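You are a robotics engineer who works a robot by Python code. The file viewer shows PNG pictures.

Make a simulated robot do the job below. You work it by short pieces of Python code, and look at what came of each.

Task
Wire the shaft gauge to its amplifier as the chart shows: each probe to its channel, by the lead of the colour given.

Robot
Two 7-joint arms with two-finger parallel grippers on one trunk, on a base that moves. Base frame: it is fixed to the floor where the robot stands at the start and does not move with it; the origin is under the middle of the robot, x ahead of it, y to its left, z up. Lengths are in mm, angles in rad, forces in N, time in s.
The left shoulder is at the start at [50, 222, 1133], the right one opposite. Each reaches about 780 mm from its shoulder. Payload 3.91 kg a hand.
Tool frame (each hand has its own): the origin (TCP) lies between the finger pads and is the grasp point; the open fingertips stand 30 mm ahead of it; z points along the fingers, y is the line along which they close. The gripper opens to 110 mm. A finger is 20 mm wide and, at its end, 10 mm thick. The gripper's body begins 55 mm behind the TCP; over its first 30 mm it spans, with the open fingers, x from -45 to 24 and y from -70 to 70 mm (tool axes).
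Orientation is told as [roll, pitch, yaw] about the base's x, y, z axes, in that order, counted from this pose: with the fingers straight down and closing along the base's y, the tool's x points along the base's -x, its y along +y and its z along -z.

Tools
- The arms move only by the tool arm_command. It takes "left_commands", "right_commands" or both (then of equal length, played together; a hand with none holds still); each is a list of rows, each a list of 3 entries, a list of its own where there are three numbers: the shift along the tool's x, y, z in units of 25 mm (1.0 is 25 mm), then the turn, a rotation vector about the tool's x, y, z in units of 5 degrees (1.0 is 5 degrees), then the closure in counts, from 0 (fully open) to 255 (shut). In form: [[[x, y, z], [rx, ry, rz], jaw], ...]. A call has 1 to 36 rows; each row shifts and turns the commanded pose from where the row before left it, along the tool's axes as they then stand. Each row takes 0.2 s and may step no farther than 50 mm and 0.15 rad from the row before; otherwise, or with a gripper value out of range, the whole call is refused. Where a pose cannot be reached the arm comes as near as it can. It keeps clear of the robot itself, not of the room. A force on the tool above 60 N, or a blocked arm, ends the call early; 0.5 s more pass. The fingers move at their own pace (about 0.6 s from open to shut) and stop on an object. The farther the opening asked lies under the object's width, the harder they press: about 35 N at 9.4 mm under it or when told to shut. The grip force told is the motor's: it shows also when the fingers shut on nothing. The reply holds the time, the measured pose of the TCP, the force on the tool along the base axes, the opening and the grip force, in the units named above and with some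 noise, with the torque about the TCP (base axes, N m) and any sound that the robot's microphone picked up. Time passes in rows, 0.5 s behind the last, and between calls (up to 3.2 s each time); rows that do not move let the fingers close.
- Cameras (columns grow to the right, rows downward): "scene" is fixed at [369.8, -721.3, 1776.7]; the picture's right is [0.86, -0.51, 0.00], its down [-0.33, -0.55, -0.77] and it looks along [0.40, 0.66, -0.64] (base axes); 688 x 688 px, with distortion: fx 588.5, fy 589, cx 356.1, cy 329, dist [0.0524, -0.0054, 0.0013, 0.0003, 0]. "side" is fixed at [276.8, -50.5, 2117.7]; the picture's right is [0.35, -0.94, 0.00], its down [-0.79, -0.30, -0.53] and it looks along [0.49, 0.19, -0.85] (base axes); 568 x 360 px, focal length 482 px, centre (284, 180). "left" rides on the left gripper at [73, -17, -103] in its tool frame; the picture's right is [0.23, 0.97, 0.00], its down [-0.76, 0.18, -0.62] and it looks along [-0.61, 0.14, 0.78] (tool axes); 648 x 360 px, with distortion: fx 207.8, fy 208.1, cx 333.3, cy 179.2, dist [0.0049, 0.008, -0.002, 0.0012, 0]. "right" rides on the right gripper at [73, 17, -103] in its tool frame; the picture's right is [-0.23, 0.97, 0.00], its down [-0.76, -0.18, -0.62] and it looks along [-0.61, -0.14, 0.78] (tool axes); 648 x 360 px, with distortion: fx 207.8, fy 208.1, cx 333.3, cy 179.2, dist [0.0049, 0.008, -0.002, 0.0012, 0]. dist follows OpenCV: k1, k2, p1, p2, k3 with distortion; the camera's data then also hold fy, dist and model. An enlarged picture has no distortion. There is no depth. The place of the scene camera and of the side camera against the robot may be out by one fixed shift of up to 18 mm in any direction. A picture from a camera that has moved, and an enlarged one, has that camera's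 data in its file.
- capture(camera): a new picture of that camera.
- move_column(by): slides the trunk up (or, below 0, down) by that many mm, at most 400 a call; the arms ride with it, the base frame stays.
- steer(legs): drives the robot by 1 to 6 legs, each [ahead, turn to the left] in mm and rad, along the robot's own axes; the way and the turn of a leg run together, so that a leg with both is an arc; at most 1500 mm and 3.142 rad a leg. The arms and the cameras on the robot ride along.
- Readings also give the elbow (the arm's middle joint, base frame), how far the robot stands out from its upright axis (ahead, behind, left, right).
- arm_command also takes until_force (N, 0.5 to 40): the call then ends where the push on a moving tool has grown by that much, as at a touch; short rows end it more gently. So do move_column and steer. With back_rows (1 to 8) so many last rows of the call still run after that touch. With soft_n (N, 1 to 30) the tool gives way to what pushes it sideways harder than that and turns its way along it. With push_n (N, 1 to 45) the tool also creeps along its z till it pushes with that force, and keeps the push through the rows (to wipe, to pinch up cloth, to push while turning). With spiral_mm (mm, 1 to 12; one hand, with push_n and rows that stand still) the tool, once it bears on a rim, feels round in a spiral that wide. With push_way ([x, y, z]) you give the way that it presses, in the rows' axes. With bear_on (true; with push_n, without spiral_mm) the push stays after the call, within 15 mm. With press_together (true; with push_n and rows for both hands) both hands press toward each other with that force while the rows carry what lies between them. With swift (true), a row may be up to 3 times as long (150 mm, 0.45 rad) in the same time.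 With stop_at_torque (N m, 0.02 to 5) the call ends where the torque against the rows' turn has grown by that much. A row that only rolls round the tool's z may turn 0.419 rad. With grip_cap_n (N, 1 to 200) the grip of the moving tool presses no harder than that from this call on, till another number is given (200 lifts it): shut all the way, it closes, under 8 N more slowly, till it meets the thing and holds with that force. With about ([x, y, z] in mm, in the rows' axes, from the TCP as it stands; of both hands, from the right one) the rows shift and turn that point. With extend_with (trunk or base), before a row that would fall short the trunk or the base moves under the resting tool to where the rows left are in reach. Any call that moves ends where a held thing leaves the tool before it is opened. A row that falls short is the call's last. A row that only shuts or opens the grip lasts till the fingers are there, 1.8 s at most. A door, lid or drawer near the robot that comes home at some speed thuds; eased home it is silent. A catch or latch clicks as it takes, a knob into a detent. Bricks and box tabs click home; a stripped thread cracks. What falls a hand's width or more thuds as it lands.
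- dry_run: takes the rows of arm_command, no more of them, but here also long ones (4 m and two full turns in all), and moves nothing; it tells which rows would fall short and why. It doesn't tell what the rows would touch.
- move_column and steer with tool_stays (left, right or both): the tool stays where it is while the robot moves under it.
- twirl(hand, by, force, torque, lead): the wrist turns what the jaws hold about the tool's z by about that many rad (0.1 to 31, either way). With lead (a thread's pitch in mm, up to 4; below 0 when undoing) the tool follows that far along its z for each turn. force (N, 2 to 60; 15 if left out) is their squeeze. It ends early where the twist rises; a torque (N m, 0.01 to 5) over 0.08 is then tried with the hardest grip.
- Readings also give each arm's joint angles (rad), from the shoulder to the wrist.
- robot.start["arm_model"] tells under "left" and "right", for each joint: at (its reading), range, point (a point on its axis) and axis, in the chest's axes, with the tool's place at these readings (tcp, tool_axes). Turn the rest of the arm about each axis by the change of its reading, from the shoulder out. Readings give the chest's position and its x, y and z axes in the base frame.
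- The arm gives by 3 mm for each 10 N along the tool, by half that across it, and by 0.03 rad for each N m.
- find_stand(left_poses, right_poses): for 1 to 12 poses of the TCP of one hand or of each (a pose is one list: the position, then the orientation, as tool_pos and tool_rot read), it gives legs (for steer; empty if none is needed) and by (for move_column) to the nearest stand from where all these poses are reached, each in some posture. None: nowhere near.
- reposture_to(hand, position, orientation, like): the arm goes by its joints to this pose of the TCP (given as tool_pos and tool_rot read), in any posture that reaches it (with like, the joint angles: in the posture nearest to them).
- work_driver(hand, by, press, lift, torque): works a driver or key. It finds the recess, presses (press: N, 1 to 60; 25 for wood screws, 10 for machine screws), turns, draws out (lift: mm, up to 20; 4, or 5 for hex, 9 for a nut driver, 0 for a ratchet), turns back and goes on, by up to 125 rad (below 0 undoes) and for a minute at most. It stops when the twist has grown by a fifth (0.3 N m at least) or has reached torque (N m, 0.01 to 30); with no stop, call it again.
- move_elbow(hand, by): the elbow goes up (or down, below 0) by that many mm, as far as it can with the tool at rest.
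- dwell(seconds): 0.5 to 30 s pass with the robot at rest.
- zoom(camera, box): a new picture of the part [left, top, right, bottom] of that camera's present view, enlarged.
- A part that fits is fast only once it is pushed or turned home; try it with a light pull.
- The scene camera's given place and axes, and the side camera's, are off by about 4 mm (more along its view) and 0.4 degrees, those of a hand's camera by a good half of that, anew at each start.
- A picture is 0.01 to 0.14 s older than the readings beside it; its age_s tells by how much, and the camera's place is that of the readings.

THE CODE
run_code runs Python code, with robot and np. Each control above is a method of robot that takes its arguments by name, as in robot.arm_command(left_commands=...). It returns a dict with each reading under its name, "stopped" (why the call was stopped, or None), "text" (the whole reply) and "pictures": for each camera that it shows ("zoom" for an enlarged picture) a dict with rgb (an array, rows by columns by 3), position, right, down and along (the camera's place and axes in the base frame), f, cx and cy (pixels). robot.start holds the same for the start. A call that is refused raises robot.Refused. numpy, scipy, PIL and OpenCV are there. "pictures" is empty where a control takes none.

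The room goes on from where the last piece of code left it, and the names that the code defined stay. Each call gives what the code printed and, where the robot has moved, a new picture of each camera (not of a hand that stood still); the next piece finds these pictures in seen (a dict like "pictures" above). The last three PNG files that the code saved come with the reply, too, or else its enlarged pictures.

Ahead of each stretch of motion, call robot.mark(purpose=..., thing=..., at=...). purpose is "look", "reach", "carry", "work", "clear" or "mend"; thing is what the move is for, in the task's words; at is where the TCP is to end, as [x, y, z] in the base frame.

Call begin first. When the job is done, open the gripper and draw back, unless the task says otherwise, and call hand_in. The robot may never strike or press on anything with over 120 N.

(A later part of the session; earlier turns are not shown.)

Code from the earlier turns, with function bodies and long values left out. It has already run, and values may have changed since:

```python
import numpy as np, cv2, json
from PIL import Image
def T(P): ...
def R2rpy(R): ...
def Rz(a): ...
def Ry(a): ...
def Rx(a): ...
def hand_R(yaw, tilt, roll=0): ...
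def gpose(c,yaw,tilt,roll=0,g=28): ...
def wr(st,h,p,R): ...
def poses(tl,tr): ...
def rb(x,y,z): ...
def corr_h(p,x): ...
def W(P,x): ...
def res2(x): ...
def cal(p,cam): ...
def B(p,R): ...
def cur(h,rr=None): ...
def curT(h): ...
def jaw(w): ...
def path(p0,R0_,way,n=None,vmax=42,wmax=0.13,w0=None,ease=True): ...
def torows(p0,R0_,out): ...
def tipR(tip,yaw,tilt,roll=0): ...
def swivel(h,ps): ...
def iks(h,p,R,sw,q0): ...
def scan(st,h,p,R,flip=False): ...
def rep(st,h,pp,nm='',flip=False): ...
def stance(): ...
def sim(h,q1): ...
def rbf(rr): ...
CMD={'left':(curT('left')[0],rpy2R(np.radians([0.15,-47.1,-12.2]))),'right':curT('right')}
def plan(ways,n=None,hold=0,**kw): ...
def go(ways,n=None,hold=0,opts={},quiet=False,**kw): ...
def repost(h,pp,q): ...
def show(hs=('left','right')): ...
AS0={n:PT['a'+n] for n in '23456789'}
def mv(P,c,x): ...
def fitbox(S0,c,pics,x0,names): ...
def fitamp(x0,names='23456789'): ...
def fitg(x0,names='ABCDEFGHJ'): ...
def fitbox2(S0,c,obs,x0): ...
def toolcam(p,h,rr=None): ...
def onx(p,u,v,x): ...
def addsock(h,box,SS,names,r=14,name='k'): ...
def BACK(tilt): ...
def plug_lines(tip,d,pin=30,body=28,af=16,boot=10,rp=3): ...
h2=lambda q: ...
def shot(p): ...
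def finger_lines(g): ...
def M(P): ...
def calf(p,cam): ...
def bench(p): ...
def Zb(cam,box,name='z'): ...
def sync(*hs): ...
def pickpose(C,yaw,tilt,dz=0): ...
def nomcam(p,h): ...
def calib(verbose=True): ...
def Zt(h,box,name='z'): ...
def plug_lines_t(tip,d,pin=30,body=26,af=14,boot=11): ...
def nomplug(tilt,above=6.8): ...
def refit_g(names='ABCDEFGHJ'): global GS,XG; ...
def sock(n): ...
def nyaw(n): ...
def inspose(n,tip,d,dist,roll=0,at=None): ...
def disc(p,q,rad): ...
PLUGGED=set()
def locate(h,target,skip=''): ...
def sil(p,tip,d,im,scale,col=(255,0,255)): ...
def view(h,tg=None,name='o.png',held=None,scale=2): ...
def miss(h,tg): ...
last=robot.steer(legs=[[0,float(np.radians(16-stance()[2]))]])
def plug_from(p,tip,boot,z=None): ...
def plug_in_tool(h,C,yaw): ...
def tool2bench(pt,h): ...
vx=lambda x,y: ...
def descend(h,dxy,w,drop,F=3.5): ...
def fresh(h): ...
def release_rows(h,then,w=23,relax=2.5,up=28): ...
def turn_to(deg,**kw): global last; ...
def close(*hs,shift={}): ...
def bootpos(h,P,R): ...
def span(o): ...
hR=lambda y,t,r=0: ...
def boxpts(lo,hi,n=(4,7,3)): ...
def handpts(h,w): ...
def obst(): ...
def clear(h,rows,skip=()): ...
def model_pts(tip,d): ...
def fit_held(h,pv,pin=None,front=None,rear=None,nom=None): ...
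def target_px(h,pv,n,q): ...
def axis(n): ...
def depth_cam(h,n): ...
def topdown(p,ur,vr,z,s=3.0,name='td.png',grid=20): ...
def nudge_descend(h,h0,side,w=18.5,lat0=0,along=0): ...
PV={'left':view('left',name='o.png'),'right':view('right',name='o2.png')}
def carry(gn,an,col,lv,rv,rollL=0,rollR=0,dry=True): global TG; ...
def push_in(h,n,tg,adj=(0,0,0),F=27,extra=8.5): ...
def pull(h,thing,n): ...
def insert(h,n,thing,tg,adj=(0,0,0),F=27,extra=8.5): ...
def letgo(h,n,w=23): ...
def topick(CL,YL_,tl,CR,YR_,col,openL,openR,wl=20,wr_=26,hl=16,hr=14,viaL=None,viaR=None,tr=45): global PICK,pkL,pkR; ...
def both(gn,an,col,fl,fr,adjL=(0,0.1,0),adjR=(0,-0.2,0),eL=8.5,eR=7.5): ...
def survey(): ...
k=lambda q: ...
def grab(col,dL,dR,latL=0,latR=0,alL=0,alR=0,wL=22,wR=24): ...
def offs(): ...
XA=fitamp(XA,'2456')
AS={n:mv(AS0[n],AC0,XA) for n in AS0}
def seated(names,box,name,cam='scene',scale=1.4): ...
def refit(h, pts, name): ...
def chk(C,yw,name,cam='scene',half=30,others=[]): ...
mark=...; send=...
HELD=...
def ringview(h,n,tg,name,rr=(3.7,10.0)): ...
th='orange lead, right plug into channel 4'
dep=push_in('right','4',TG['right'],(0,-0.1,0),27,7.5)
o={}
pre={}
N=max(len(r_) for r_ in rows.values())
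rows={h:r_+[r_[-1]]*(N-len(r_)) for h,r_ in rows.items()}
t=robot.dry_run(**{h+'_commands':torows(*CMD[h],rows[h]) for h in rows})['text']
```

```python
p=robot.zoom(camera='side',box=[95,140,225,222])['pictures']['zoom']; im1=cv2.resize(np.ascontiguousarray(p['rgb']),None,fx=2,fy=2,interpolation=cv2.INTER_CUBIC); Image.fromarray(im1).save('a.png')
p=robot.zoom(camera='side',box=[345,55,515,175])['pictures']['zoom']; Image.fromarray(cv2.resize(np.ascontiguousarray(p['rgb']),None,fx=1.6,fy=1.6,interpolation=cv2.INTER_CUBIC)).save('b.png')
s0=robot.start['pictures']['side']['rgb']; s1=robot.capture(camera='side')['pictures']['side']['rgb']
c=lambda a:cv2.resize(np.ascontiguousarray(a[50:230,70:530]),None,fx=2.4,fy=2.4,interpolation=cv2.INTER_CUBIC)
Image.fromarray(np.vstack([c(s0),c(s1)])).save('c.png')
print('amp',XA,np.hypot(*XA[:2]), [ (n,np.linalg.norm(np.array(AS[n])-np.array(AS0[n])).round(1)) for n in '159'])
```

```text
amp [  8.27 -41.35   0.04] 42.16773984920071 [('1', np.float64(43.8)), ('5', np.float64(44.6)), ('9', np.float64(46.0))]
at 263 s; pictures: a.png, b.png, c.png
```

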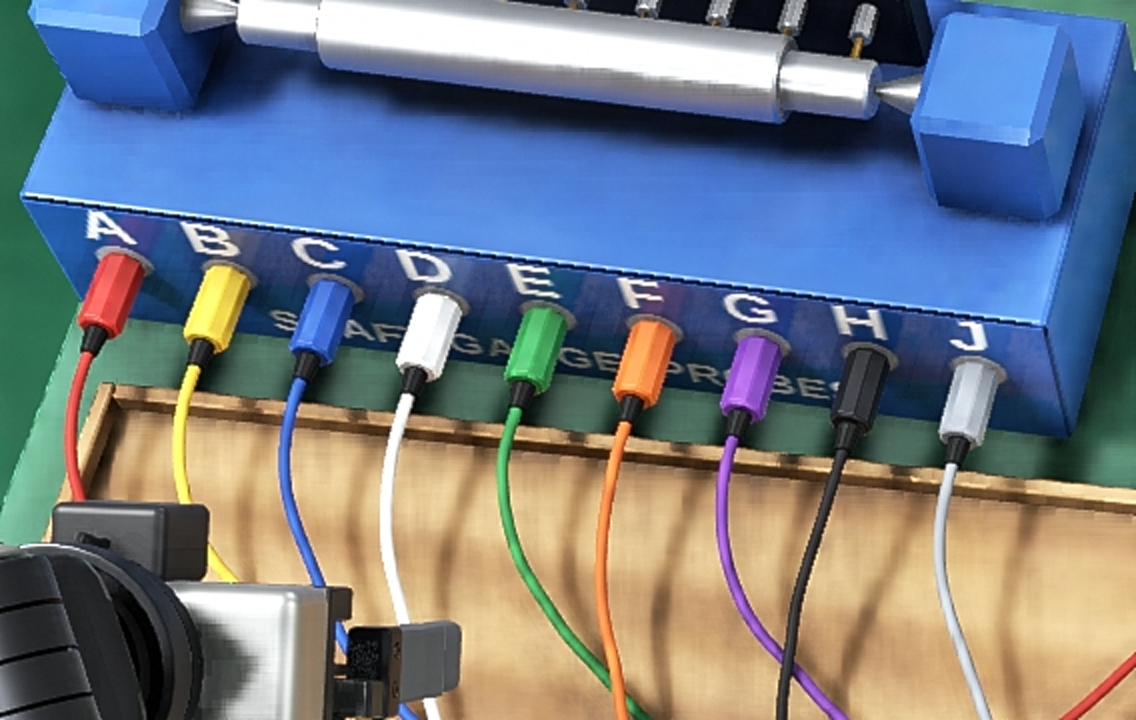

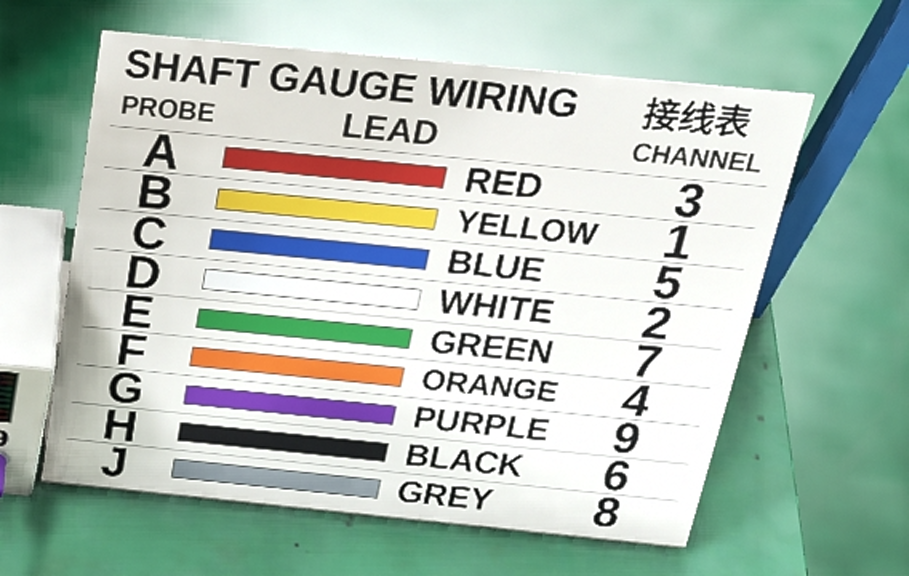

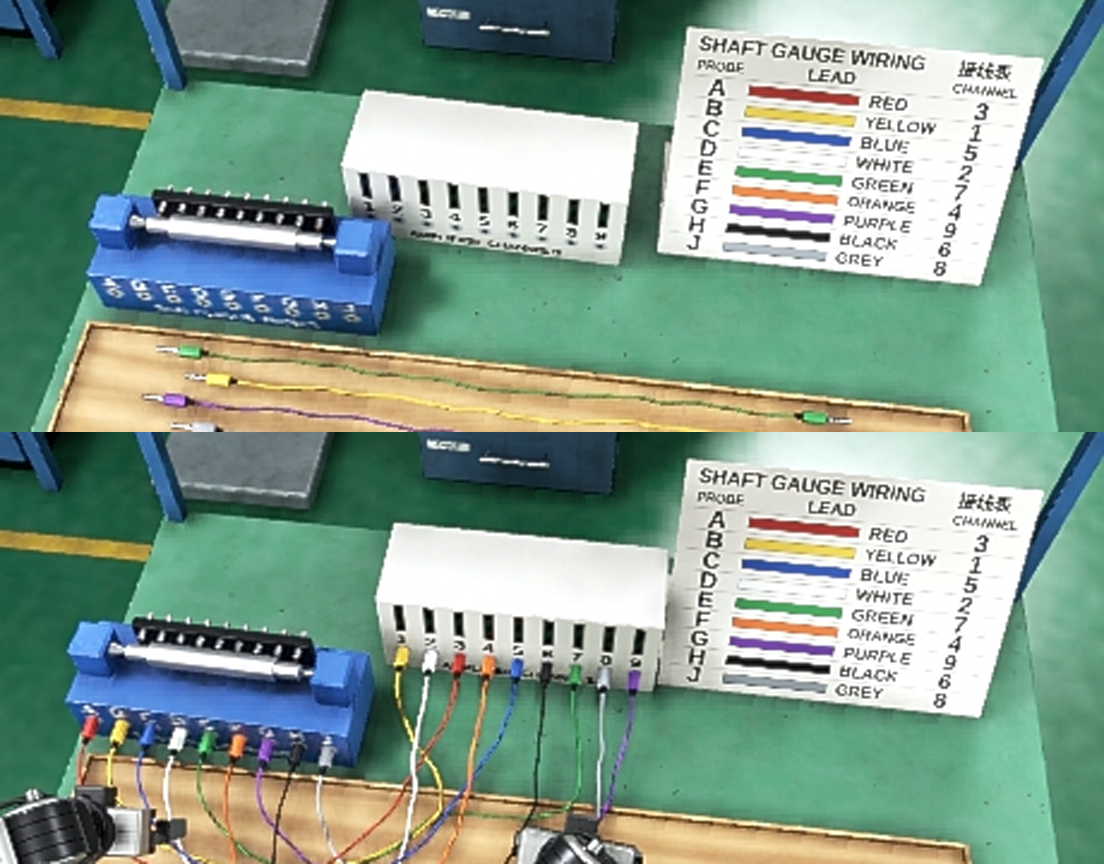

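Request:
hand_in()

```text
Handed in.
```

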